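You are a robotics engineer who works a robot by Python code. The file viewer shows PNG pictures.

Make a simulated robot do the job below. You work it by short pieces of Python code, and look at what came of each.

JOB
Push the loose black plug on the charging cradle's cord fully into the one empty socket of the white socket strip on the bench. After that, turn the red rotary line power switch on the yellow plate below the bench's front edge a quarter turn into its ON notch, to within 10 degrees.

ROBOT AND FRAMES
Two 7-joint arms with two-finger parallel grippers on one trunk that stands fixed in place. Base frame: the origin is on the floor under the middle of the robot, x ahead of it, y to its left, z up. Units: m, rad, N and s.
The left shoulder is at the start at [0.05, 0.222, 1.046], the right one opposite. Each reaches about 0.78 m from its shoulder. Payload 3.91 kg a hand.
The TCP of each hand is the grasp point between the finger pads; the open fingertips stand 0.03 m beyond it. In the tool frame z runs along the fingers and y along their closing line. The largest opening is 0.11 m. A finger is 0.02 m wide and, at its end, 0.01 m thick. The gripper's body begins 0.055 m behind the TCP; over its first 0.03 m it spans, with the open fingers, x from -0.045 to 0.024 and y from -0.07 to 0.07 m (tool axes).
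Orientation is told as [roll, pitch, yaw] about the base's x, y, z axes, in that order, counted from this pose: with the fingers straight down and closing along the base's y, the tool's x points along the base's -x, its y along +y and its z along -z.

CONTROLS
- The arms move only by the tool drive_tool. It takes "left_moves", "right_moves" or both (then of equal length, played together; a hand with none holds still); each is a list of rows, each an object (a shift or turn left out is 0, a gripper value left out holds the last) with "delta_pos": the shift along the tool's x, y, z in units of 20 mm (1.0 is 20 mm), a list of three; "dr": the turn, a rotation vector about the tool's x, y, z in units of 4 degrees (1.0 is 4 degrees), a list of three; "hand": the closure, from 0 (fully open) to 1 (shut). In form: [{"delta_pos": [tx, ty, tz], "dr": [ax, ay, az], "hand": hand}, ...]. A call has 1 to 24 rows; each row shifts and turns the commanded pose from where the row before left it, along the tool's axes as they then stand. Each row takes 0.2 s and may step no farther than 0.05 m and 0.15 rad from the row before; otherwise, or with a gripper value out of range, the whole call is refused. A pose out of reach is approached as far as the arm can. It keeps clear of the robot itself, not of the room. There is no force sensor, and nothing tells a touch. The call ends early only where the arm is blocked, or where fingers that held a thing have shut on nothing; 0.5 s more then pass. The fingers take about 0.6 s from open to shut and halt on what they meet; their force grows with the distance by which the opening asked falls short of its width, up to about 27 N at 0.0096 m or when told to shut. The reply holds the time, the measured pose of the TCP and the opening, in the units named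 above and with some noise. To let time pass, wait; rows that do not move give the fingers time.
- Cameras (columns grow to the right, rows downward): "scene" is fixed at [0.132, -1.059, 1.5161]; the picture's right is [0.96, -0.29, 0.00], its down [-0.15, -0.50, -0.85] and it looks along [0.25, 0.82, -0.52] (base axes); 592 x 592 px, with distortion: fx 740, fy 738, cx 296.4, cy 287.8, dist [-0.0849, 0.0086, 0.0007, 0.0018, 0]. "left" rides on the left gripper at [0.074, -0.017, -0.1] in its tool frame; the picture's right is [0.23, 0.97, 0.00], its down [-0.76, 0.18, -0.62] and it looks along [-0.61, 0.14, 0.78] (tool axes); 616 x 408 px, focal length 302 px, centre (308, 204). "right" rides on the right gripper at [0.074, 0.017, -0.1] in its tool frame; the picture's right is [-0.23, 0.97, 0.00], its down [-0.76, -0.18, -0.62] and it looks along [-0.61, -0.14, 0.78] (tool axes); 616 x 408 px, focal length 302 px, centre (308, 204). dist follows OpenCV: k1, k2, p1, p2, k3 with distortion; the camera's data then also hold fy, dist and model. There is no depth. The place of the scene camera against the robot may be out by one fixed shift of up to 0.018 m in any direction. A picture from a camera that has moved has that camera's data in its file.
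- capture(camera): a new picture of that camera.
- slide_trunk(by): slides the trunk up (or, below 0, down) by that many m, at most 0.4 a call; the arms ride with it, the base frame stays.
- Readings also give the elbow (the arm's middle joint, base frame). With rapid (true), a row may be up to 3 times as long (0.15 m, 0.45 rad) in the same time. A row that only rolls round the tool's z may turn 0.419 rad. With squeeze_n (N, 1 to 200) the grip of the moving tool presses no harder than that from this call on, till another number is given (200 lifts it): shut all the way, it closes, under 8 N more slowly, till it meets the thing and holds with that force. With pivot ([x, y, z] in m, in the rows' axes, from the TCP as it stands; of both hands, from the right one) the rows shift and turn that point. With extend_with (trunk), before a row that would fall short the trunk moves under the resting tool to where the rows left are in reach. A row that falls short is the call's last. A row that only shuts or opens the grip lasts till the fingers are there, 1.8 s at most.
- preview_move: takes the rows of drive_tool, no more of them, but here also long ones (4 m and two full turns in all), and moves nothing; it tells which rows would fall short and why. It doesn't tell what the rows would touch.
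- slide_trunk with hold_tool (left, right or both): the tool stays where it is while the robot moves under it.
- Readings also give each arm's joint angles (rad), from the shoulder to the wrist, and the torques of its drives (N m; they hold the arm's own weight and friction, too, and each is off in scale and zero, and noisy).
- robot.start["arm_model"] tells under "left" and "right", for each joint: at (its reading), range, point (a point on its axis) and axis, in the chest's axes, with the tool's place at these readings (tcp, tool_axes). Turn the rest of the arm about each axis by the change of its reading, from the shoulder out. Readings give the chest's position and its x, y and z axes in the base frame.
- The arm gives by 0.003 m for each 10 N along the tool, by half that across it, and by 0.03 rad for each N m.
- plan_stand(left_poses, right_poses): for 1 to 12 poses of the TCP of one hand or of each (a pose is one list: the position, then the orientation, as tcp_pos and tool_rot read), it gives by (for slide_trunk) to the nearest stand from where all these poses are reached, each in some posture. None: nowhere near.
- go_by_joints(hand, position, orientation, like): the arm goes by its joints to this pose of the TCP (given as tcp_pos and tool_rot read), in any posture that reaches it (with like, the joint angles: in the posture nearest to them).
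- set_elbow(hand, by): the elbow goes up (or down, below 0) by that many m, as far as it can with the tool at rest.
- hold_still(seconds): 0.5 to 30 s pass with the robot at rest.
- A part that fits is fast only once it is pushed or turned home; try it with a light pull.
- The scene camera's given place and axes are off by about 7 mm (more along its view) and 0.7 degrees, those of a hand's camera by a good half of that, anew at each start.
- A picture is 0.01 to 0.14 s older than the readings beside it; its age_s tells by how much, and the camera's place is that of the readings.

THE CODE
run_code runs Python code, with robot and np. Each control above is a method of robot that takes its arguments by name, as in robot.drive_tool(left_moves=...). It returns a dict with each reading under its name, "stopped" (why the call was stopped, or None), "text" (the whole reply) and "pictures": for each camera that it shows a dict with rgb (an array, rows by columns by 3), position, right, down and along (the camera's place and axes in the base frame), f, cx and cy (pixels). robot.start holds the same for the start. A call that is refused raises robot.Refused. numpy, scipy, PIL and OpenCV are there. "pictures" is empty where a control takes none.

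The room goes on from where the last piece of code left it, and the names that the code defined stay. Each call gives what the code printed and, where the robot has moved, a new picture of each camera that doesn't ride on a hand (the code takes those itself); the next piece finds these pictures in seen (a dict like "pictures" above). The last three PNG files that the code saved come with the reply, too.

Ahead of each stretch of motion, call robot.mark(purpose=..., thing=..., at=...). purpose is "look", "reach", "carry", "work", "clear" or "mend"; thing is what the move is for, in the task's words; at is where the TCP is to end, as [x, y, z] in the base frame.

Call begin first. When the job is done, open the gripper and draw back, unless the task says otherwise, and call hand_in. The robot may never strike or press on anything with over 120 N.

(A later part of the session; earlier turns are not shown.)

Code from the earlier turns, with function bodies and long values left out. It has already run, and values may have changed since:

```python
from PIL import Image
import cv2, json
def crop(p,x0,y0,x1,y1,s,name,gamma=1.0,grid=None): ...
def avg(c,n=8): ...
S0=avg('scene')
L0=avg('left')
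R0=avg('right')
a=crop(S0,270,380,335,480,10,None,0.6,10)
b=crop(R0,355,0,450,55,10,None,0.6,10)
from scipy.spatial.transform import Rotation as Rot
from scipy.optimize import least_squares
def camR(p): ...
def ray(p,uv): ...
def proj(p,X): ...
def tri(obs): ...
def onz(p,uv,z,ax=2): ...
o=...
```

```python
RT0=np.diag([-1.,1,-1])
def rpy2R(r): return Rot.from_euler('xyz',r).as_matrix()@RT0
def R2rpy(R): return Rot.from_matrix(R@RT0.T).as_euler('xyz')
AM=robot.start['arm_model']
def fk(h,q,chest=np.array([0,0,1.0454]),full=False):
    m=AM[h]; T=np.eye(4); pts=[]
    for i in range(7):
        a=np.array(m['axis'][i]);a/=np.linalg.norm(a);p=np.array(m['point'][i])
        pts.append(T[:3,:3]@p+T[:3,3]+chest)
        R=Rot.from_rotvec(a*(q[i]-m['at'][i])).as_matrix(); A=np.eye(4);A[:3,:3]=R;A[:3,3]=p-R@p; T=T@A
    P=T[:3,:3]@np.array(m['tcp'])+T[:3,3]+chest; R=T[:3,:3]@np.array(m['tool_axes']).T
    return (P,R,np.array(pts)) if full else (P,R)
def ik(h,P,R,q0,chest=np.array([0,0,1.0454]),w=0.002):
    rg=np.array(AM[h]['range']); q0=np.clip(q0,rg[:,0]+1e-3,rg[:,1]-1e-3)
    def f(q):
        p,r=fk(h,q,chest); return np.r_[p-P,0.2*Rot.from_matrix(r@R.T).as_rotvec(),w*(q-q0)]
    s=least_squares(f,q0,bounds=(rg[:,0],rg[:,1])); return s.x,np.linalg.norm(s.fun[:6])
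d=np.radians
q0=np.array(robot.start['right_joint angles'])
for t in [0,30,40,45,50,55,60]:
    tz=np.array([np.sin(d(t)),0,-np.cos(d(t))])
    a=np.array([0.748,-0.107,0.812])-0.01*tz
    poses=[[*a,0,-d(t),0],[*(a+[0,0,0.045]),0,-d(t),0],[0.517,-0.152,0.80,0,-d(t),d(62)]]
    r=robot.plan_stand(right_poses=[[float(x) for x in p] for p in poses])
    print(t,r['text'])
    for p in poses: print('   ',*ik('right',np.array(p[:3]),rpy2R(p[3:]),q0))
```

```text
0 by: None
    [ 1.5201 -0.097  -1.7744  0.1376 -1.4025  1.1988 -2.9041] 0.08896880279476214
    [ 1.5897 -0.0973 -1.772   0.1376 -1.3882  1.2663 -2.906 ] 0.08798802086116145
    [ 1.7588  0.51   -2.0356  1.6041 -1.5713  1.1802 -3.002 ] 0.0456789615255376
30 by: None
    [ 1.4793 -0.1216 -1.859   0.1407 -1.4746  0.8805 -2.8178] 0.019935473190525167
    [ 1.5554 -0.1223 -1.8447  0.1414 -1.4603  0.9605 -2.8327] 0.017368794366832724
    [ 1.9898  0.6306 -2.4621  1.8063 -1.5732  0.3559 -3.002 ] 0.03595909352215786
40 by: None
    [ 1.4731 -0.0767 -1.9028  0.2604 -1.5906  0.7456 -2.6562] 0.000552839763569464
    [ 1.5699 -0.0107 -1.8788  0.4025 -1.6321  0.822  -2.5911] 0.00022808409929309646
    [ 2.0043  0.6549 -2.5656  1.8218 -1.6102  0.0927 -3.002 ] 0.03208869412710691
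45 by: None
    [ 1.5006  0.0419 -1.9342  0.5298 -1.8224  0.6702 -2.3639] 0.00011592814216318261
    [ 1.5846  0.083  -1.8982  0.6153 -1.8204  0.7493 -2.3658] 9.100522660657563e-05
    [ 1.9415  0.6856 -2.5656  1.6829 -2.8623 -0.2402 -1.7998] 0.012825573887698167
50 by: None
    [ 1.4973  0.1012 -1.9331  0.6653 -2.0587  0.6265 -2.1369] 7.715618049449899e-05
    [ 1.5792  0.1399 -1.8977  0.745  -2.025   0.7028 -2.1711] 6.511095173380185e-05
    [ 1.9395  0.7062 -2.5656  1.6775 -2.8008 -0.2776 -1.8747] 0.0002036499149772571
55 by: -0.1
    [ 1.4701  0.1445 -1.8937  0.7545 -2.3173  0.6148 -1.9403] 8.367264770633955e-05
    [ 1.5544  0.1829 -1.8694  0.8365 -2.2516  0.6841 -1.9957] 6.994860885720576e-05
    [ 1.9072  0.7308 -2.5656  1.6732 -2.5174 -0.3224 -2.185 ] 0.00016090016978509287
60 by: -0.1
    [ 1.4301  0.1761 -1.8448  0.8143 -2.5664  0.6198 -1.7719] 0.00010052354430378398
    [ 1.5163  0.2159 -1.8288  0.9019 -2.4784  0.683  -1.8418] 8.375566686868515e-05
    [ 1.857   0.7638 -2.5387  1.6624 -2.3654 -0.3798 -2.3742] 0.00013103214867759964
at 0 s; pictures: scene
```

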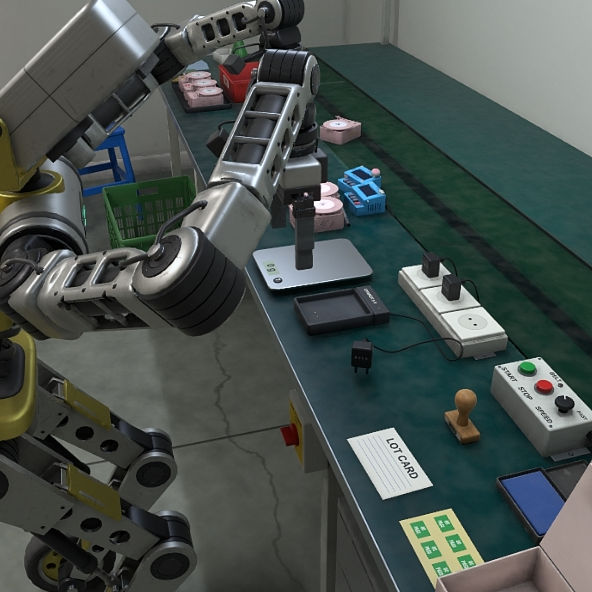

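```python
def rows_between(P0,Ra,P1,Rb,n):
    out=[]; rv=Rot.from_matrix(Ra.T@Rb).as_rotvec()
    return [(P0+(P1-P0)*k/n, Ra@Rot.from_rotvec(rv*k/n).as_matrix()) for k in range(1,n+1)]
def to_rows(P0,Ra,poses,hands=None):
    rows=[]
    for i,(P,R) in enumerate(poses):
        r={'delta_pos':[float(x) for x in Ra.T@(P-P0)/0.02],'dr':[float(x) for x in Rot.from_matrix(Ra.T@R).as_rotvec()/d(4)]}
        if hands is not None and hands[i] is not None: r['hand']=float(hands[i])
        rows.append(r); P0,Ra=P,R
    return rows
Pst=np.array(robot.start['right_tcp_pos']);Rst=rpy2R(robot.start['right_tool_rot'])
for t in [45,50,55,60]:
    Rg=rpy2R([0,-d(t),d(62)]);Ri=rpy2R([0,-d(t),0])
    G=np.array([0.520,-0.146,0.797])-0.01*Rg[:,2]; I=np.array([0.748,-0.107,0.812])-0.01*Ri[:,2]
    poses=[(G-0.08*Rg[:,2],Rg),(G,Rg),(G+[0,0,0.06],Rg),(I+[0,0,0.04],Ri),(I,Ri)]
    r=robot.preview_move(right_moves=to_rows(Pst,Rst,poses)); print(t,r['text'])
    for P,R in [poses[0],poses[1],poses[3],poses[4]]:
        print('   ',robot.plan_stand(right_poses=[[float(x) for x in [*P,*R2rpy(R)]]])['text'])
```

```text
45 right hand would fall short: row 1, 2, 3, 4 (row 1: joint 7 at its end (1 is at the shoulder); short by 0.088 m and 0.436 rad; another posture of the arm reaches the last pose; with extend_with the robot looks for a place from which the rows are in reach)
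    by: 0.0
    by: 0.0
    by: None
    by: None
50 right hand would fall short: row 1, 2, 3, 4 (row 1: joint 7 at its end (1 is at the shoulder); short by 0.09 m and 0.436 rad; another posture of the arm reaches the last pose; with extend_with the robot looks for a place from which the rows are in reach)
    by: 0.0
    by: 0.0
    by: None
    by: -0.1
55 right hand would fall short: row 1, 2, 3, 4 (row 1: joint 7 at its end (1 is at the shoulder); short by 0.098 m and 0.489 rad; another posture of the arm reaches the last pose; with extend_with the robot looks for a place from which the rows are in reach)
    by: 0.0
    by: 0.0
    by: -0.1
    by: -0.1
60 right hand would fall short: row 1, 2, 3, 4 (row 1: joint 7 at its end (1 is at the shoulder); short by 0.103 m and 0.524 rad; another posture of the arm reaches the last pose; with extend_with the robot looks for a place from which the rows are in reach)
    by: 0.0
    by: 0.0
    by: -0.1
    by: -0.1
at 0 s; pictures: scene
```

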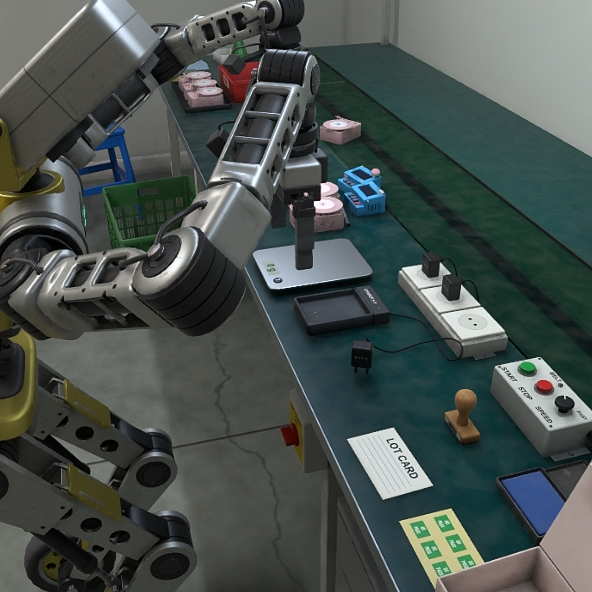

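```python
def swivel(h,q,chest):
    P,R,pts=fk(h,q,chest,True); s=pts[1];e=pts[3];w=pts[5]
    u=(w-s)/np.linalg.norm(w-s); dn=np.array([0,0,-1.]);dn-=u*(dn@u);dn/=np.linalg.norm(dn); out=np.cross(dn,u)*(1 if h=='right' else -1)
    return np.arctan2((e-s)@out,(e-s)@dn)
def ik_sw(h,P,R,sw,chest,q0=None):
    if q0 is None: q0=np.array([0.8,0.4,-sw*0.9,1.3,0,0.5,0])
    def f(q):
        p,r=fk(h,q,chest); return np.r_[p-P,0.2*Rot.from_matrix(r@R.T).as_rotvec(),0.1*(swivel(h,q,chest)-sw)]
    s=least_squares(f,q0,method='lm'); q=(s.x+np.pi)%(2*np.pi)-np.pi
    return q,np.linalg.norm(s.fun)
def flip(q):
    q=q.copy();q[4]+=np.pi;q[5]*=-1;q[6]+=np.pi; return (q+np.pi)%(2*np.pi)-np.pi
print('start swivel',np.degrees(swivel('right',q0,np.array([0,0,1.0454]))))
t=55
Rg=rpy2R([0,-d(t),d(62)]);Ri=rpy2R([0,-d(t),0])
G=np.array([0.520,-0.146,0.797])-0.01*Rg[:,2]; I=np.array([0.748,-0.107,0.812])-0.01*Ri[:,2]
for dz in [0,-0.1]:
  ch=np.array([0,0,1.0454+dz])
  for n,(P,R) in dict(pre=(G-0.08*Rg[:,2],Rg),G=(G,Rg),I=(I+[0,0,0.02],Ri)).items():
    print(dz,n)
    for sw in [20,40,60,80,100,120]:
        q,e=ik_sw('right',P,R,d(sw),ch); print('  ',sw,np.round(q,2),np.round(flip(q)[4:],2),round(e,4),'elbow',np.round(fk('right',q,ch,True)[2][3],2))
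```

```text
start swivel 85.5776613617128
0 pre
   20 [ 0.38  0.41  0.1   1.81 -1.91  1.6   2.36] [ 1.23 -1.6  -0.78] 0.0 elbow [ 0.17 -0.34  0.8 ]
   40 [ 0.39  0.68 -0.13  1.81 -1.71  1.33  2.43] [ 1.44 -1.33 -0.72] 0.0 elbow [ 0.16 -0.41  0.84]
   60 [ 0.5   0.94 -0.43  1.81 -1.5   1.05  2.43] [ 1.64 -1.05 -0.71] 0.0 elbow [ 0.15 -0.46  0.89]
   80 [-2.3   1.99  2.19  1.81 -1.24  0.78  2.36] [ 1.9  -0.78 -0.78] 0.0 elbow [ 0.16 -0.49  0.96]
   100 [ 1.54  1.2  -1.83  1.81 -0.85  0.54  2.14] [ 2.29 -0.54 -1.  ] 0.0 elbow [ 0.18 -0.49  1.04]
   120 [ 2.06  1.04 -2.52  1.81 -0.14  0.4   1.59] [ 3.   -0.4  -1.55] 0.0 elbow [ 0.2  -0.47  1.11]
0 G
   20 [ 0.41  0.33 -0.08  1.68 -2.02  1.42  2.32] [ 1.12 -1.42 -0.82] 0.0 elbow [ 0.18 -0.32  0.79]
   40 [ 0.47  0.58 -0.34  1.68 -1.82  1.17  2.41] [ 1.32 -1.17 -0.73] 0.0 elbow [ 0.18 -0.38  0.83]
   60 [ 0.63  0.8  -0.69  1.68 -1.61  0.91  2.46] [ 1.53 -0.91 -0.69] 0.0 elbow [ 0.19 -0.43  0.88]
   80 [ 0.95  0.95 -1.17  1.68  1.79 -0.65 -0.72] [-1.36  0.65  2.42] 0.0 elbow [ 0.21 -0.45  0.94]
   100 [ 1.4   0.98 -1.78  1.68  2.2  -0.41 -0.93] [-0.94  0.41  2.21] 0.0 elbow [ 0.23 -0.46  1.01]
   120 [ 1.77  0.86 -2.32  1.68 -0.04  0.28  1.51] [ 3.1  -0.28 -1.63] 0.0 elbow [ 0.25 -0.44  1.07]
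0 I
   20 [ 1.03 -0.05 -0.43  0.8  -0.02 -0.88  0.45] [ 3.12  0.88 -2.69] 0.0 elbow [ 0.31 -0.2   0.91]
   40 [ 1.1   0.06 -0.76  0.8   0.18 -0.87  0.63] [-2.96  0.87 -2.51] 0.0 elbow [ 0.32 -0.23  0.92]
   60 [ 1.21  0.14 -1.09  0.8   0.39 -0.83  0.81] [-2.75  0.83 -2.34] 0.0 elbow [ 0.33 -0.25  0.95]
   80 [ 1.34  0.18 -1.43  0.8   0.59 -0.76  0.97] [-2.55  0.76 -2.17] 0.0 elbow [ 0.34 -0.26  0.98]
   100 [ 1.47  0.17 -1.78  0.8   0.79 -0.68  1.13] [-2.35  0.68 -2.01] 0.0 elbow [ 0.34 -0.25  1.01]
   120 [ 1.59  0.12 -2.12  0.8  -2.15  0.57 -1.86] [ 0.99 -0.57  1.28] 0.0 elbow [ 0.35 -0.24  1.04]
-0.1 pre
   20 [ 0.62  0.48  0.06  1.85 -1.82  1.72  2.6 ] [ 1.32 -1.72 -0.54] 0.0 elbow [ 0.22 -0.36  0.74]
   40 [ 0.64  0.76 -0.17  1.85 -1.61  1.44  2.64] [ 1.53 -1.44 -0.5 ] 0.0 elbow [ 0.2  -0.42  0.78]
   60 [ 0.78  1.02 -0.49  1.85 -1.4   1.16  2.62] [ 1.74 -1.16 -0.52] 0.0 elbow [ 0.18 -0.47  0.84]
   80 [ 1.23  1.21 -1.12  1.85 -1.15  0.89  2.52] [ 2.   -0.89 -0.62] 0.0 elbow [ 0.17 -0.49  0.91]
   100 [ 2.02  1.2  -2.08  1.85 -0.77  0.66  2.29] [ 2.37 -0.66 -0.85] 0.0 elbow [ 0.16 -0.49  0.99]
   120 [ 2.44  1.   -2.68  1.85  2.95 -0.53 -1.3 ] [-0.19  0.53  1.84] 0.0 elbow [ 0.17 -0.47  1.06]
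-0.1 G
   20 [ 0.6   0.37 -0.08  1.78 -1.97  1.58  2.55] [ 1.17 -1.58 -0.59] 0.0 elbow [ 0.22 -0.33  0.73]
   40 [ 0.67  0.63 -0.34  1.78 -1.77  1.32  2.63] [ 1.37 -1.32 -0.51] 0.0 elbow [ 0.22 -0.39  0.76]
   60 [ 0.84  0.86 -0.69  1.78 -1.56  1.05  2.66] [ 1.58 -1.05 -0.48] 0.0 elbow [ 0.21 -0.44  0.82]
   80 [ 1.21  1.02 -1.21  1.78 -1.32  0.77  2.61] [ 1.82 -0.77 -0.53] 0.0 elbow [ 0.21 -0.47  0.89]
   100 [ 1.72  1.02 -1.88  1.78 -0.95  0.52  2.42] [ 2.2  -0.52 -0.72] 0.0 elbow [ 0.22 -0.47  0.97]
   120 [ 2.11  0.88 -2.42  1.78  2.9  -0.37 -1.25] [-0.25  0.37  1.89] 0.0 elbow [ 0.23 -0.44  1.03]
-0.1 I
   20 [ 1.17 -0.05 -0.4   0.88  0.04 -1.09  0.39] [-3.1   1.09 -2.76] 0.0 elbow [ 0.33 -0.2   0.85]
   40 [ 1.24  0.07 -0.72  0.88  0.27 -1.07  0.56] [-2.87  1.07 -2.59] 0.0 elbow [ 0.34 -0.23  0.86]
   60 [ 1.36  0.17 -1.05  0.88  0.51 -1.01  0.72] [-2.63  1.01 -2.42] 0.0 elbow [ 0.34 -0.25  0.89]
   80 [ 1.5   0.22 -1.4   0.88  0.74 -0.92  0.87] [-2.4   0.92 -2.28] 0.0 elbow [ 0.34 -0.27  0.93]
   100 [ 1.65  0.22 -1.74  0.88  0.97 -0.81  1.  ] [-2.17  0.81 -2.15] 0.0 elbow [ 0.34 -0.27  0.96]
   120 [ 1.79  0.17 -2.09  0.88  1.21 -0.68  1.1 ] [-1.93  0.68 -2.04] 0.0 elbow [ 0.34 -0.25  1.  ]
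at 0 s; pictures: none, as the robot has not moved
```

```python
def pl(P,R): return [float(x) for x in [*P,*R2rpy(R)]]
for t in [40,45,50,52]:
    Ri=rpy2R([0,-d(t),0]); I=np.array([0.748,-0.107,0.812])-0.01*Ri[:,2]
    print(t,robot.preview_move(right_moves=to_rows(Pst,Rst,[(I+[0,0,0.04],Ri),(I,Ri)]))['text'], robot.plan_stand(right_poses=[pl(I+[0,0,0.04],Ri),pl(I,Ri)])['text'])
import warnings; warnings.simplefilter('ignore')
K=np.array([0.39,-0.092,0.59])
Rf=rpy2R([0,-d(90),0])
for a in [-90,0,90,180]:
    R=Rot.from_rotvec([d(a),0,0]).as_matrix()@Rf
    print(a,'cam dir',R[:,0],robot.plan_stand(right_poses=[pl(K,R),pl(K-[0.05,0,0],R)])['text'],robot.plan_stand(left_poses=[pl(K,R),pl(K-[0.05,0,0],R)])['text'])
    for dz in [-0.1,-0.2]:
        ch=np.array([0,0,1.0454+dz])
        for sw in [20,40,60,80]:
            q,e=ik_sw('right',K,R,d(sw),ch); print('  ',dz,sw,np.round(q,2),np.round(flip(q)[4:],2),round(e,4),'elbow',np.round(fk('right',q,ch,True)[2][3],2))
```

```text
40 every row is in reach by: None
45 every row is in reach by: None
50 every row is in reach by: None
52 every row is in reach by: -0.1
-90 cam dir [-0. -1. -0.] by: None by: None
   -0.1 20 [-0.06  0.4  -0.98  1.74  1.62  1.   -2.91] [-1.53 -1.    0.23] 0.0 elbow [ 0.04 -0.32  0.66]
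   -0.1 40 [ 0.21  0.51 -1.33  1.75 -1.32 -1.27  0.27] [ 1.82  1.27 -2.87] 0.0 elbow [ 0.11 -0.35  0.68]
   -0.1 60 [ 0.51  0.52 -1.71  1.75 -1.12 -1.52  0.37] [ 2.02  1.52 -2.77] 0.0 elbow [ 0.18 -0.35  0.71]
   -0.1 80 [ 0.79  0.44 -2.07  1.75 -0.89 -1.75  0.51] [ 2.25  1.75 -2.63] 0.0 elbow [ 0.24 -0.33  0.74]
   -0.2 20 [-0.05  0.45 -0.94  2.11 -1.27 -1.03 -0.16] [1.87 1.03 2.98] 0.0 elbow [ 0.05 -0.34  0.57]
   -0.2 40 [ 0.25  0.58 -1.27  2.11 -1.15 -1.32 -0.05] [1.99 1.32 3.1 ] 0.0 elbow [ 0.12 -0.37  0.6 ]
   -0.2 60 [ 0.61  0.61 -1.66  2.11 -1.   -1.59  0.1 ] [ 2.14  1.59 -3.04] 0.0 elbow [ 0.2  -0.38  0.64]
   -0.2 80 [ 0.95  0.53 -2.03  2.11 -0.81 -1.83  0.29] [ 2.33  1.83 -2.85] 0.0 elbow [ 0.26 -0.36  0.68]
0 cam dir [-0.  0. -1.] by: None by: None
   -0.1 20 [-0.06  0.4  -0.98  1.75  1.62  1.   -1.34] [-1.53 -1.    1.8 ] 0.0 elbow [ 0.04 -0.32  0.66]
   -0.1 40 [ 0.21  0.51 -1.33  1.74  1.82  1.27 -1.3 ] [-1.32 -1.27  1.84] 0.0 elbow [ 0.11 -0.35  0.68]
   -0.1 60 [ 0.51  0.52 -1.71  1.74  2.02  1.52 -1.2 ] [-1.12 -1.52  1.94] 0.0 elbow [ 0.18 -0.35  0.71]
   -0.1 80 [ 0.79  0.44 -2.07  1.74  2.25  1.75 -1.06] [-0.89 -1.75  2.08] 0.0 elbow [ 0.24 -0.33  0.74]
   -0.2 20 [-0.05  0.45 -0.94  2.11  1.87  1.03 -1.73] [-1.27 -1.03  1.41] 0.0 elbow [ 0.05 -0.34  0.57]
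   -0.2 40 [ 0.25  0.58 -1.27  2.11  1.99  1.32 -1.62] [-1.15 -1.32  1.53] 0.0 elbow [ 0.12 -0.37  0.6 ]
   -0.2 60 [ 0.61  0.61 -1.66  2.11  2.14  1.59 -1.47] [-1.01 -1.59  1.67] 0.0 elbow [ 0.2  -0.38  0.64]
   -0.2 80 [ 0.95  0.53 -2.03  2.11  2.33  1.83 -1.28] [-0.81 -1.83  1.86] 0.0 elbow [ 0.26 -0.36  0.68]
90 cam dir [-0.  1. -0.] by: None by: None
   -0.1 20 [-0.06  0.4  -0.98  1.74  1.62  1.    0.23] [-1.53 -1.   -2.91] 0.0 elbow [ 0.04 -0.32  0.66]
   -0.1 40 [ 0.21  0.51 -1.33  1.75 -1.32 -1.27 -2.87] [1.82 1.27 0.27] 0.0 elbow [ 0.11 -0.35  0.68]
   -0.1 60 [ 0.51  0.52 -1.71  1.74  2.02  1.52  0.37] [-1.12 -1.52 -2.77] 0.0 elbow [ 0.18 -0.35  0.71]
   -0.1 80 [ 0.79  0.44 -2.07  1.74  2.25  1.75  0.51] [-0.89 -1.75 -2.63] 0.0 elbow [ 0.24 -0.33  0.74]
   -0.2 20 [-0.05  0.45 -0.94  2.11  1.87  1.03 -0.16] [-1.27 -1.03  2.98] 0.0 elbow [ 0.05 -0.34  0.57]
   -0.2 40 [ 0.25  0.58 -1.27  2.11 -1.15 -1.32  3.1 ] [ 1.99  1.32 -0.05] 0.0 elbow [ 0.12 -0.37  0.6 ]
   -0.2 60 [ 0.61  0.61 -1.66  2.11 -1.01 -1.59 -3.04] [2.14 1.59 0.1 ] 0.0 elbow [ 0.19 -0.38  0.64]
   -0.2 80 [ 0.95  0.53 -2.03  2.11  2.33  1.83  0.29] [-0.81 -1.83 -2.85] 0.0 elbow [ 0.26 -0.36  0.68]
180 cam dir [-0.  0.  1.] by: None by: None
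   -0.1 20 [-0.06  0.4  -0.98  1.74  1.62  1.    1.8 ] [-1.53 -1.   -1.34] 0.0 elbow [ 0.04 -0.32  0.66]
   -0.1 40 [ 0.21  0.51 -1.33  1.75 -1.32 -1.27 -1.3 ] [1.82 1.27 1.84] 0.0 elbow [ 0.11 -0.35  0.68]
   -0.1 60 [ 0.51  0.52 -1.71  1.75 -1.12 -1.52 -1.2 ] [2.02 1.52 1.94] 0.0 elbow [ 0.18 -0.35  0.71]
   -0.1 80 [ 0.79  0.44 -2.07  1.75 -0.89 -1.75 -1.06] [2.25 1.75 2.08] 0.0 elbow [ 0.24 -0.33  0.74]
   -0.2 20 [-0.05  0.45 -0.94  2.11  1.87  1.03  1.41] [-1.27 -1.03 -1.73] 0.0 elbow [ 0.05 -0.34  0.57]
   -0.2 40 [ 0.25  0.58 -1.27  2.11 -1.15 -1.32 -1.62] [1.99 1.32 1.53] 0.0 elbow [ 0.12 -0.37  0.6 ]
   -0.2 60 [ 0.61  0.61 -1.66  2.11 -1.01 -1.59 -1.47] [2.14 1.59 1.67] 0.0 elbow [ 0.2  -0.38  0.64]
   -0.2 80 [ 0.95  0.53 -2.03  2.11 -0.81 -1.83 -1.28] [2.33 1.83 1.86] 0.0 elbow [ 0.26 -0.36  0.68]
at 0 s; pictures: scene
```

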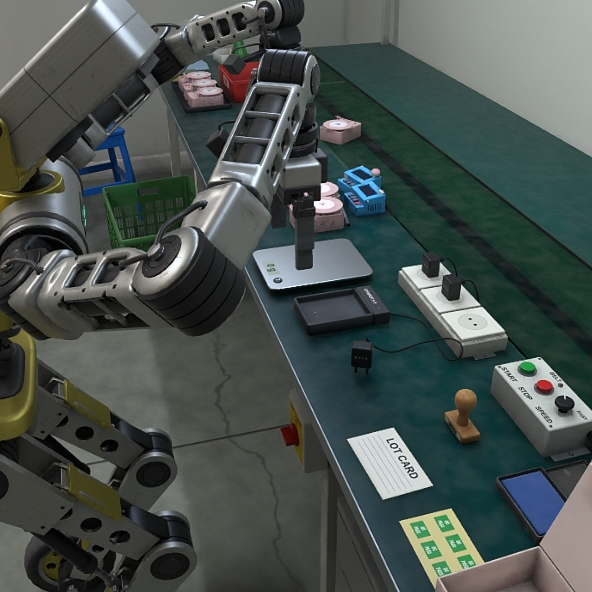

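```python
import time
t0=time.time()
def Rx(a): return Rot.from_rotvec([d(a),0,0]).as_matrix()
def Ry(a): return Rot.from_rotvec([0,d(a),0]).as_matrix()
def Rz(a): return Rot.from_rotvec([0,0,d(a)]).as_matrix()
KC=np.array([0.405,-0.092,0.59])
R=Rx(90)@Rf
print(robot.preview_move(right_moves=to_rows(Pst,Rst,[(np.array([0.36,-0.25,0.8]),rpy2R([0,-d(55),0])),(K,Rf)]))['text'])
for h,psis in [('right',[0,15,30,45,-20,-35]),('left',[0,-15,-30,-45])]:
  for psi in psis:
    for a in [-90,90]:
        out=[]
        for turn in [0,45,90]:
            R=Rx(turn)@Rz(psi)@Rx(a)@Rf; P=KC-0.018*R[:,2]
            out.append(robot.plan_stand(**{h+'_poses':[pl(P,R)]})['by'])
        print(h,psi,a,out,round(time.time()-t0))
```

```text
right hand would fall short: row 1, 2 (row 1: joint 4 at its end (1 is at the shoulder); short by 0.128 m and 0.401 rad; no clear posture reaches the last pose from here; it does with the tool turned by [0.0, 0.367, -0.367] rad about the base axes; with extend_with the robot looks for a place from which the rows are in reach)
right 0 -90 [None, None, None] 1
right 0 90 [None, None, None] 1
right 15 -90 [None, None, None] 1
right 15 90 [None, None, None] 2
right 30 -90 [-0.1, None, None] 2
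right 30 90 [-0.1, None, None] 2
right 45 -90 [-0.1, -0.2, None] 3
right 45 90 [-0.1, -0.2, None] 3
right -20 -90 [None, -0.1, -0.1] 3
right -20 90 [None, 0.0, 0.0] 4
right -35 -90 [-0.1, 0.0, 0.0] 4
right -35 90 [0.0, 0.0, 0.0] 4
left 0 -90 [None, None, None] 5
left 0 90 [None, None, None] 5
left -15 -90 [None, -0.2, -0.1] 5
left -15 90 [None, -0.1, -0.1] 5
left -30 -90 [None, -0.2, -0.1] 6
left -30 90 [None, -0.1, -0.1] 6
left -45 -90 [0.0, -0.1, -0.1] 6
left -45 90 [-0.1, 0.0, -0.1] 7
at 0 s; pictures: scene
```

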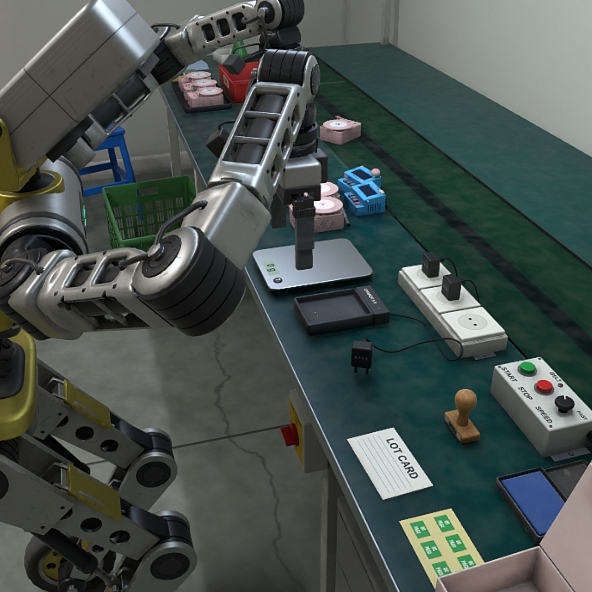

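```python
TILT=52
Rg=rpy2R([0,-d(TILT),d(62)]);Ri=rpy2R([0,-d(TILT),0])
G=np.array([0.520,-0.146,0.797])-0.01*Rg[:,2]
PRE=G-0.10*Rg[:,2]+[0,0,0.02]
ch=np.array([0,0,0.9454])
for sw in [60,75]:
    q,e=ik_sw('right',PRE,Rg,d(sw),ch)
    if q[5]>0:q=flip(q)
    print(sw,q,e,PRE)
    for s in np.linspace(0,1,11):
        P,R,pts=fk('right',q0+(q-q0)*s,ch,True); print(round(s,1),P,'z',np.round(R[:,2],2),'cam',np.round(P+R@[0.074,0.017,-0.1],3),'elb',np.round(pts[3],2))
print('stamp',tri([(S0,(466,399)),(R0,(292.5,217))]))
```

```text
60 [ 0.9269  1.0532 -0.5355  1.8395  1.7845 -1.263  -0.4634] 3.9144394238215235e-16 [ 0.4793 -0.2225  0.8847]
0.0 [ 0.3703 -0.2388  1.0006] z [-0.  0. -1.] cam [ 0.296 -0.222  1.101] elb [ 0.21 -0.44  1.06]
0.1 [ 0.3581 -0.1592  1.0052] z [-0.12  0.45 -0.88] cam [ 0.299 -0.187  1.112] elb [ 0.22 -0.45  1.04]
0.2 [ 0.3464 -0.1013  1.0499] z [-0.23  0.8  -0.55] cam [ 0.309 -0.169  1.149] elb [ 0.23 -0.45  1.02]
0.3 [ 0.3551 -0.0791  1.1161] z [-0.22  0.97 -0.1 ] cam [ 0.339 -0.178  1.192] elb [ 0.23 -0.45  0.99]
0.4 [ 0.3931 -0.0934  1.1751] z [-0.06  0.95  0.31] cam [ 0.392 -0.212  1.216] elb [ 0.23 -0.46  0.97]
0.5 [ 0.4542 -0.1324  1.2002] z [0.24 0.81 0.54] cam [ 0.455 -0.258  1.202] elb [ 0.23 -0.46  0.95]
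0.6 [ 0.5196 -0.1777  1.1784] z [0.56 0.64 0.53] cam [ 0.508 -0.299  1.147] elb [ 0.23 -0.46  0.93]
0.7 [ 0.5665 -0.2127  1.1142] z [0.8  0.52 0.29] cam [ 0.531 -0.323  1.065] elb [ 0.22 -0.47  0.91]
0.8 [ 0.5772 -0.2287  1.0274] z [ 0.86  0.51 -0.06] cam [ 0.517 -0.329  0.981] elb [ 0.21 -0.47  0.9 ]
0.9 [ 0.5457 -0.2281  0.9439] z [ 0.7   0.59 -0.4 ] cam [ 0.47  -0.325  0.918] elb [ 0.2  -0.47  0.88]
1.0 [ 0.4792 -0.2224  0.8847] z [ 0.37  0.7  -0.62] cam [ 0.406 -0.324  0.888] elb [ 0.19 -0.48  0.87]
75 [ 1.26    1.2025 -1.0011  1.8395  1.9672 -1.0616 -0.5324] 2.403559249541224e-16 [ 0.4793 -0.2225  0.8847]
0.0 [ 0.3703 -0.2388  1.0006] z [-0.  0. -1.] cam [ 0.296 -0.222  1.101] elb [ 0.21 -0.44  1.06]
0.1 [ 0.355  -0.1679  1.0028] z [-0.14  0.43 -0.89] cam [ 0.298 -0.192  1.112] elb [ 0.22 -0.45  1.04]
0.2 [ 0.343  -0.1145  1.0425] z [-0.25  0.77 -0.58] cam [ 0.309 -0.177  1.146] elb [ 0.22 -0.46  1.02]
0.3 [ 0.3522 -0.0916  1.1032] z [-0.24  0.96 -0.16] cam [ 0.34  -0.185  1.186] elb [ 0.22 -0.46  1.01]
0.4 [ 0.39   -0.1012  1.1585] z [-0.07  0.97  0.23] cam [ 0.393 -0.216  1.209] elb [ 0.22 -0.47  0.99]
0.5 [ 0.4499 -0.1347  1.1836] z [0.22 0.86 0.47] cam [ 0.455 -0.26   1.196] elb [ 0.21 -0.47  0.98]
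0.6 [ 0.514  -0.1768  1.1648] z [0.54 0.7  0.47] cam [ 0.507 -0.3    1.143] elb [ 0.21 -0.48  0.96]
0.7 [ 0.5607 -0.212   1.105 ] z [0.78 0.57 0.26] cam [ 0.53  -0.327  1.064] elb [ 0.2  -0.48  0.95]
0.8 [ 0.5724 -0.2303  1.0219] z [ 0.84  0.54 -0.08] cam [ 0.516 -0.335  0.981] elb [ 0.19 -0.49  0.94]
0.9 [ 0.5431 -0.231   0.9409] z [ 0.69  0.59 -0.41] cam [ 0.47  -0.33   0.917] elb [ 0.18 -0.49  0.93]
1.0 [ 0.4792 -0.2224  0.8847] z [ 0.37  0.7  -0.62] cam [ 0.406 -0.324  0.888] elb [ 0.17 -0.49  0.92]
stamp (array([ 0.6181, -0.3238,  0.812 ]), [array([ 1.4, -1.3]), array([-0.4, -1.6])])
at 0 s; pictures: none, as the robot has not moved
```

```python
V={'R0':R0,'L0':L0,'S0':S0}
robot.mark(purpose='reach',thing='loose black plug',at=[float(x) for x in PRE])
r=robot.slide_trunk(by=-0.1); print(r['text'])
V['R1']=avg('right');V['L1']=avg('left');V['S1']=avg('scene')
ch=np.array(r['chest position'])
q,e=ik_sw('right',PRE,Rg,d(72),ch)
if q[5]>0:q=flip(q)
print(q)
try:
    r=robot.go_by_joints(hand='right',position=[float(x) for x in PRE],orientation=[float(x) for x in R2rpy(Rg)],like=[float(x) for x in q]); print(r['text'])
    V['R2']=avg('right');V['L2']=avg('left');V['S2']=avg('scene')
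    crop(V['R2'],0,0,616,408,2,'a.png',0.7,50);crop(V['L2'],0,0,616,408,2,'b.png',0.7,50)
except robot.Refused as e: print('refused',e)
```

```text
time_s: 1.8
left_tcp_pos: [0.4519, 0.1066, 1.0175]
left_tool_rot: [0.001, -0.001, 0.0]
left_gripper_width: 0.1096
left_joint angles: [2.152, 0.393, -1.585, 1.283, -1.098, 1.911, -2.173]
left_joint torques: [11.87, 0.94, 4.88, -2.55, -0.01, -0.05, 0.01]
left_elbow: [0.283, 0.3197, 1.1005]
right_tcp_pos: [0.3698, -0.2382, 1.0023]
right_tool_rot: [0.0, -0.001, 0.0]
right_gripper_width: 0.1098
right_joint angles: [2.166, 0.902, -1.496, 1.761, -1.068, 2.011, -2.154]
right_joint torques: [10.72, -1.3, 3.22, -1.37, 0.06, -0.16, 0.03]
right_elbow: [0.2173, -0.4423, 1.0595]
trunk travel left (down, up): [-0.188, 0.294]
chest position: [0.0004, -0.0006, 0.9472]
chest axes: [[1.0, 0.0, 0.0], [0.0, 1.0, 0.0], [0.0, 0.0, 1.0]]
[ 1.1611  1.1782 -0.8801  1.8432  1.9239 -1.0979 -0.5141]
time_s: 7.4
left_tcp_pos: [0.4528, 0.1075, 1.0169]
left_tool_rot: [0.001, 0.0, 0.002]
left_gripper_width: 0.1096
left_joint angles: [2.152, 0.393, -1.585, 1.279, -1.098, 1.911, -2.173]
left_joint torques: [12.31, 0.38, 5.22, -2.87, -0.02, 0.03, -0.04]
left_elbow: [0.2839, 0.3205, 1.0978]
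right_tcp_pos: [0.4782, -0.2227, 0.8843]
right_tool_rot: [0.0, -0.904, 1.079]
right_gripper_width: 0.1098
right_joint angles: [1.14, 1.169, -0.845, 1.845, 1.908, -1.115, -0.501]
right_joint torques: [11.13, 2.19, 4.02, 0.23, 0.33, 1.05, 0.0]
right_elbow: [0.1748, -0.49, 0.905]
trunk travel left (down, up): [-0.188, 0.294]
chest position: [0.0002, 0.0005, 0.945]
chest axes: [[1.0, 0.0, 0.0], [0.0, 1.0, 0.0], [0.0, 0.0, 1.0]]
at 7 s; pictures: scene, a.png, b.png
```

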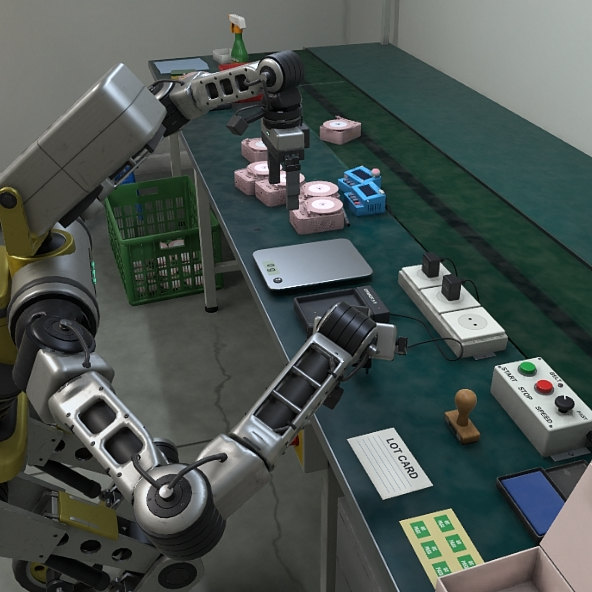

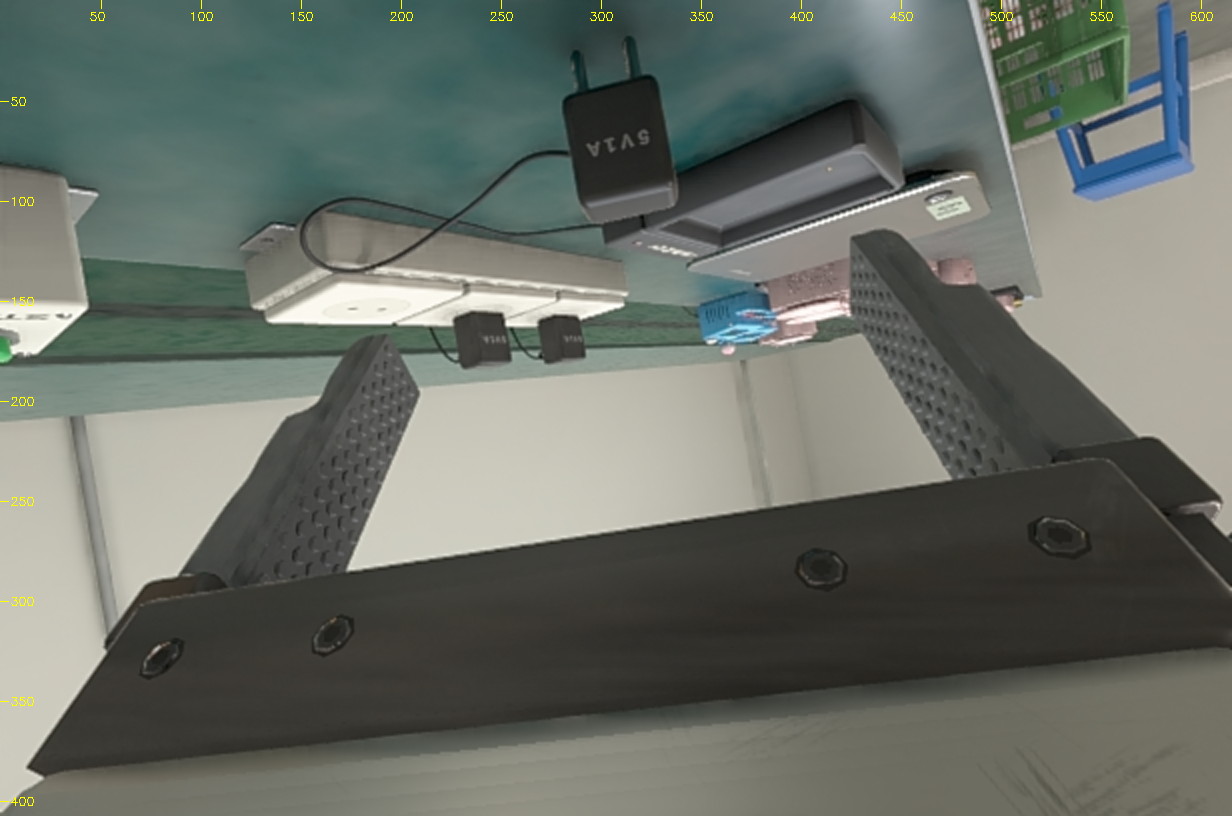

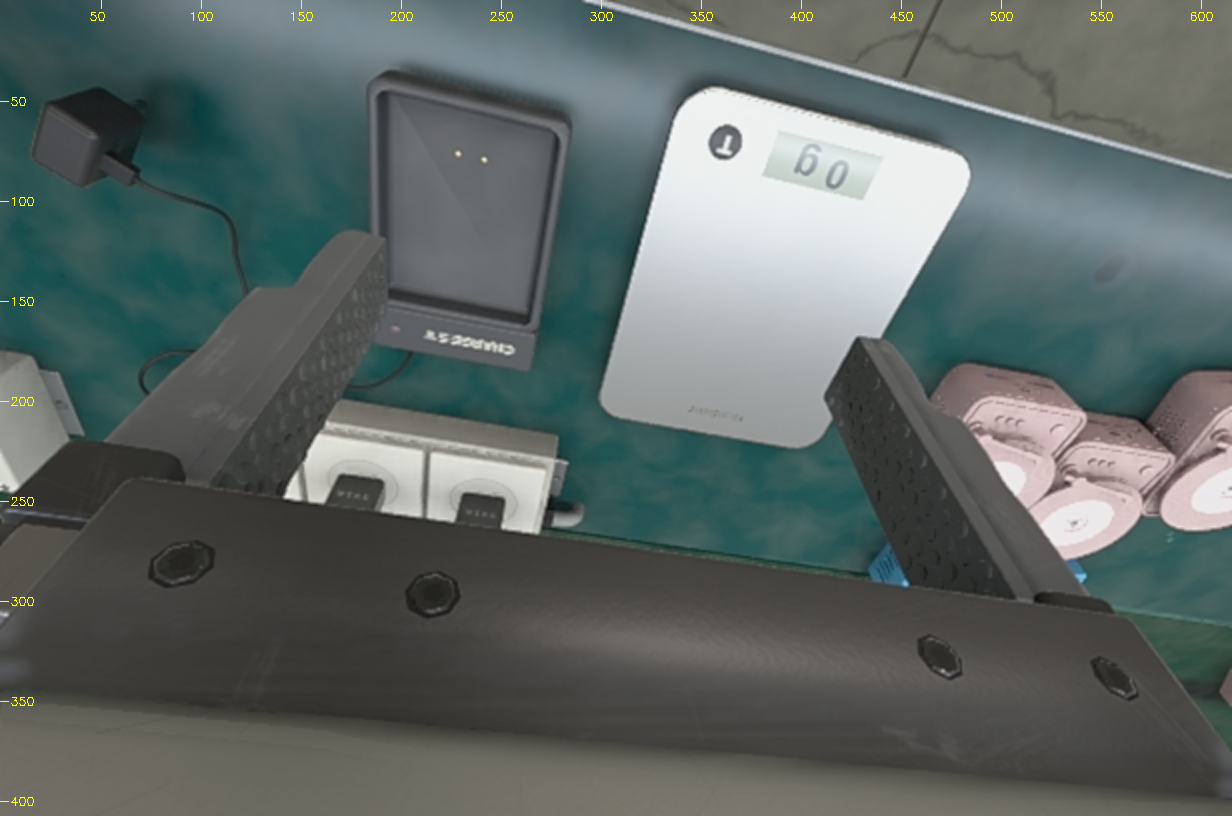

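```python
r=robot.capture(camera='right'); print(r['text'],r.keys())
ps=[robot.capture(camera='right')['pictures']['right'] for i in range(4)]
for p in ps: print(p['position'],p['along'],np.abs(p['rgb'].astype(float)-ps[0]['rgb']).mean())
crop(V['R2'],270,5,430,140,9,'a.png',0.55,10)
crop(V['R2'],110,95,320,195,7,'b.png',1.3,10)
crop(V['R1'],0,0,616,300,2.5,'c.png',0.7,50);
```

```text
taken dict_keys(['stopped', 'text', 'taken', 'pictures'])
[ 0.4055 -0.3232  0.8883] [ 0.5946  0.804  -0.0054] 0.0
[ 0.4055 -0.3232  0.8883] [ 0.5946  0.804  -0.0054] 3.0246225384093033
[ 0.4055 -0.3232  0.8883] [ 0.5946  0.804  -0.0054] 3.665051247771836
[ 0.4055 -0.3232  0.8883] [ 0.5946  0.804  -0.0054] 6.8822295963840086
at 7 s; pictures: a.png, b.png, c.png
```

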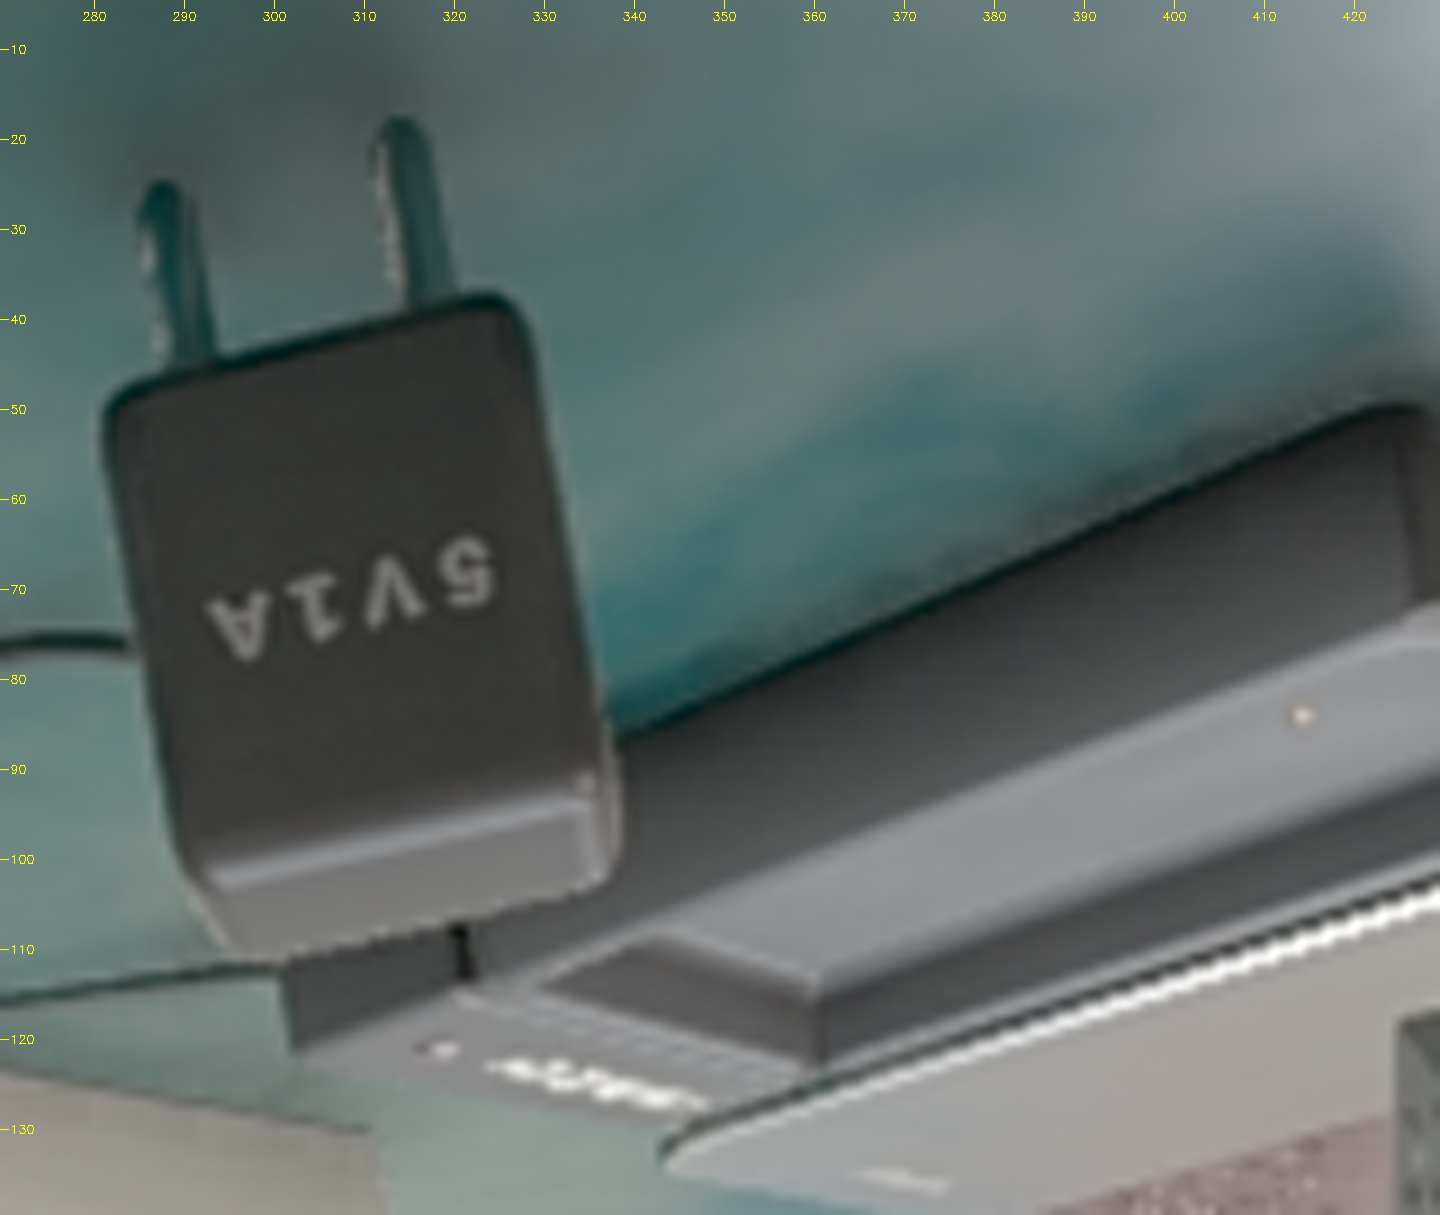

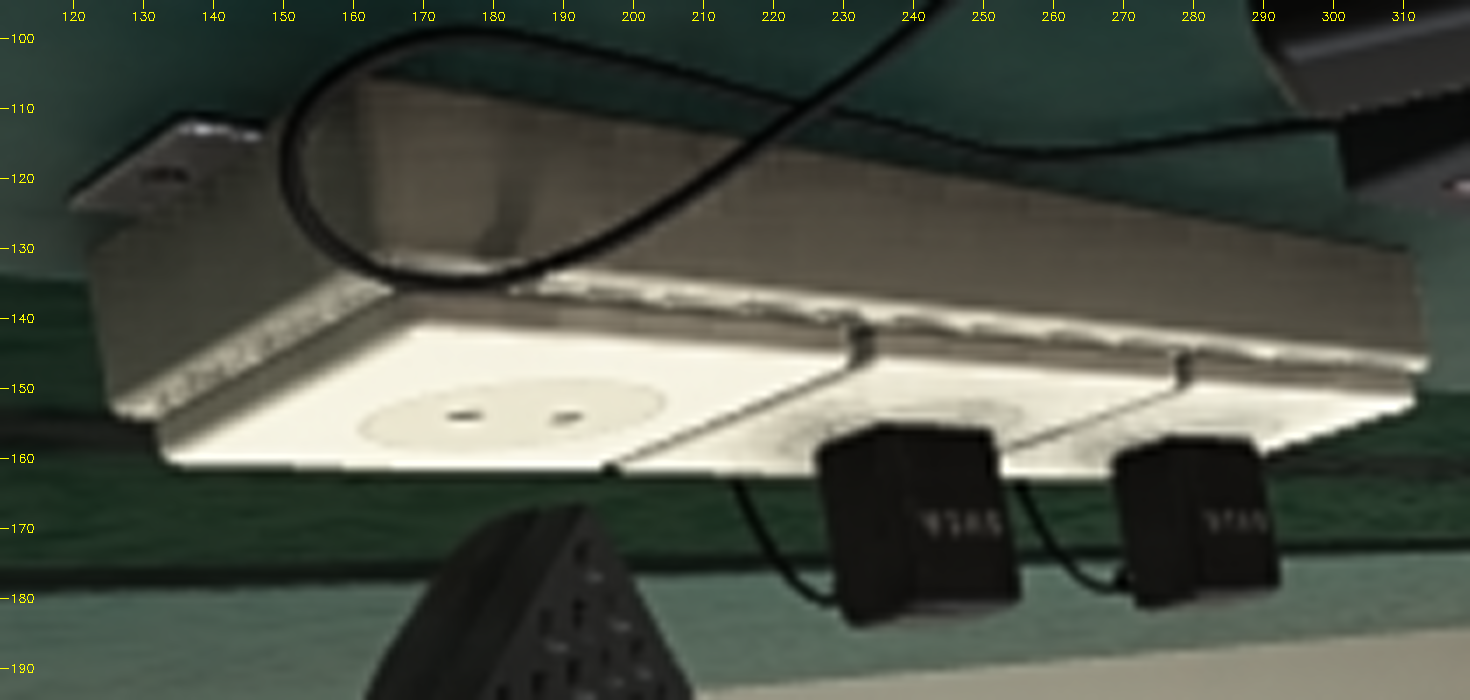

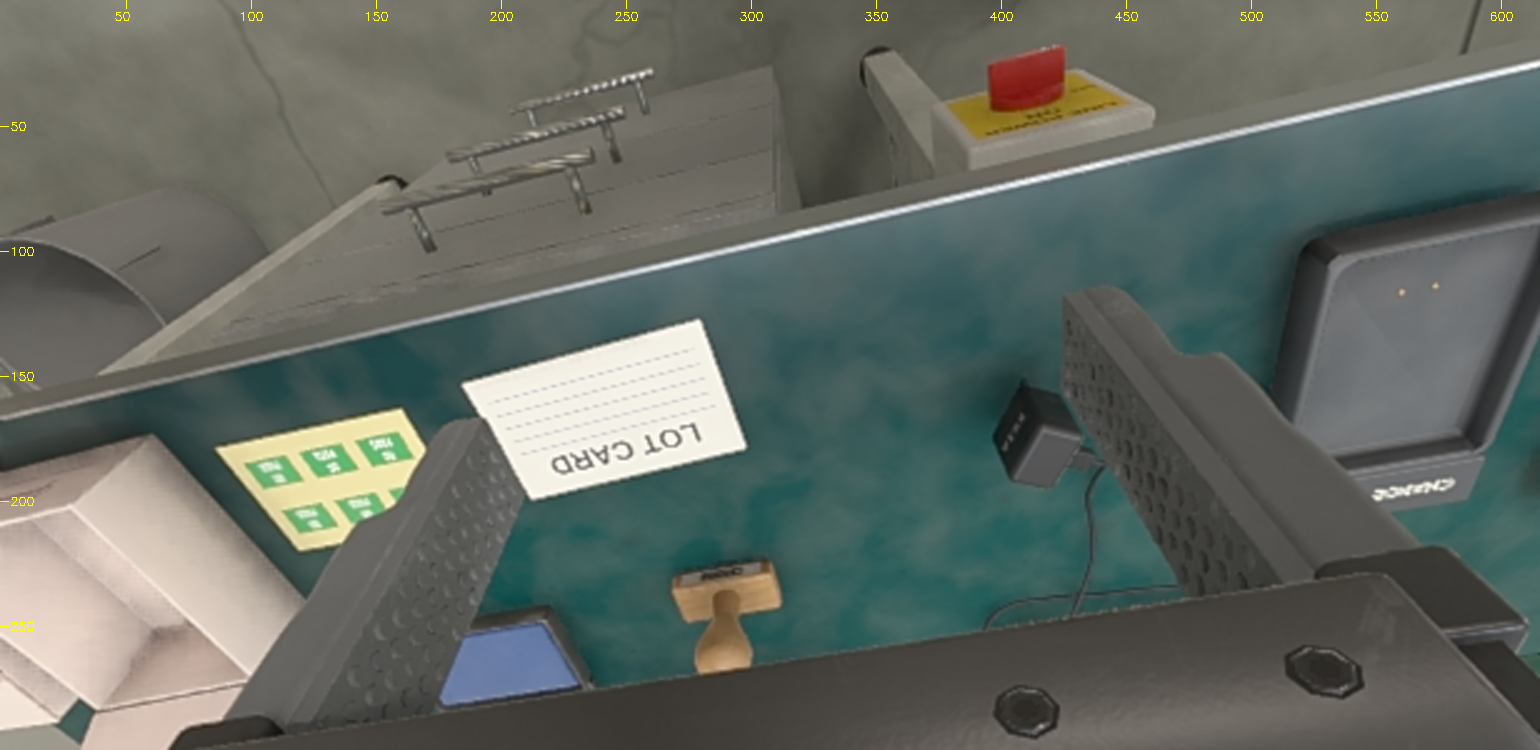

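```python
a=crop(V['R2'],150,155,230,235,9,None,0.7,10);b=crop(V['R2'],415,105,495,185,9,None,0.7,10)
Image.fromarray(np.hstack([a,b])).save('a.png')
a=crop(V['R1'],385,140,455,210,10,None,0.6,10);b=crop(V['L2'],10,35,80,105,10,None,0.6,10)
Image.fromarray(np.hstack([a,b])).save('b.png')
crop(V['R1'],365,5,475,80,13,'c.png',0.7,10)
def gray(p): return cv2.cvtColor(p['rgb'].astype(np.float32),cv2.COLOR_RGB2GRAY)
def corner(p,uv,w=3):
    c=np.array([[uv]],np.float32); cv2.cornerSubPix(gray(p),c,(w,w),(-1,-1),(3,40,0.001)); return tuple(np.round(c[0,0].astype(float),2))
def blob(p,uv,r=2.5,sign=1,ry=None):
    g=gray(p)*sign; u,v=uv; ry=ry or r
    Y,X=np.mgrid[:g.shape[0],:g.shape[1]]
    for i in range(4):
        D=np.hypot((X-u)/r,(Y-v)/ry); m=D<=1; bg=np.median(g[(D>1)&(D<1.5)]); w=np.clip(g-bg,0,None)*m; w=np.clip(w-0.15*w.max(),0,None)
        u,v=(w*X).sum()/w.sum(),(w*Y).sum()/w.sum()
    return (round(float(u),2),round(float(v),2))
OB={}
def add(n,kind,sig=0.4,**kw):
    OB.setdefault(n,{})
    for k,uv in kw.items():
        u={'b':lambda:blob(V[k],uv),'d':lambda:blob(V[k],uv,3.5,-1,2.5),'c':lambda:corner(V[k],uv),'m':lambda:uv}[kind]()
        if np.hypot(u[0]-uv[0],u[1]-uv[1])>1.3: print('far',n,k,uv,u)
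        OB[n][k]=(u,sig)
add('g1','b',0.25,S0=(314.6,312),R0=(524.8,86.2),L0=(254,56.9),R1=(573.8,113.8),L2=(241.8,79.3),R2=(414.2,84))
add('g2','b',0.25,S0=(317,315.9),R0=(514,88.2),L0=(243.5,54.4),R1=(560.3,116.5),L2=(228.5,76.3))
add('led','m',0.4,S0=(378.5,307.8),L0=(215.8,129),L2=(197,163.8),R2=(318.3,121))
add('h1','d',0.2,S0=(469.6,318.4),R0=(424.2,237.7),R2=(190.5,154.2))
add('h2','d',0.2,S0=(474.6,324.2),R0=(413.8,239.4),R2=(175.7,153.9))
add('scr','m',0.4,S0=(484.2,355.4),R0=(387,229),R2=(133.3,119.4))
add('pc1','m',0.6,S0=(461.5,339),R0=(395.5,225.7),R2=(168.5,140.6))
add('pc2','m',0.6,S0=(504.3,330.8),R2=(133.2,160.5))
add('pc3','m',0.6,S0=(440.3,313.8),R0=(442.8,218),R2=(231,145.8))
add('cc','m',0.6,S0=(369.5,284.7),R0=(541.8,161.3),L0=(271.3,148.8),L2=(264.5,184.5),R1=(587,198.5))
add('T','m',0.5,S0=(277.3,279.7),L0=(351,49.4),L2=(362,71))
add('lc1','c',0.4,S0=(347,438.5),R0=(285,99),R1=(279.5,127.3))
add('lc2','c',0.4,S0=(393.3,427.3),R0=(299.3,145),R1=(298,178.7))
add('lc3','c',0.4,S0=(432.5,484.7),R0=(227,163.7),R1=(212,199.3))
add('lc4','c',0.4,S0=(382.7,499),R0=(205.3,121.3),R1=(184.3,153))
add('y1','c',0.4,S0=(399.5,520.3),R0=(185,131),R1=(160,163))
add('y2','c',0.4,R0=(122.5,145),R1=(86,179))
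add('t5','m',0.5,S0=(355.2,356.9),R0=(389.8,130),R2=(321.5,68))
add('tA','m',0.5,S0=(365.8,358.2),R0=(384.9,141),R2=(296.5,73.7))
add('pin1','m',0.5,S0=(355.2,371.4),R2=(314.2,20.5))
add('pin2','m',0.5,S0=(366.5,372.5),R2=(288,27.5))
```

```text
at 7 s; pictures: a.png, b.png, c.png
```

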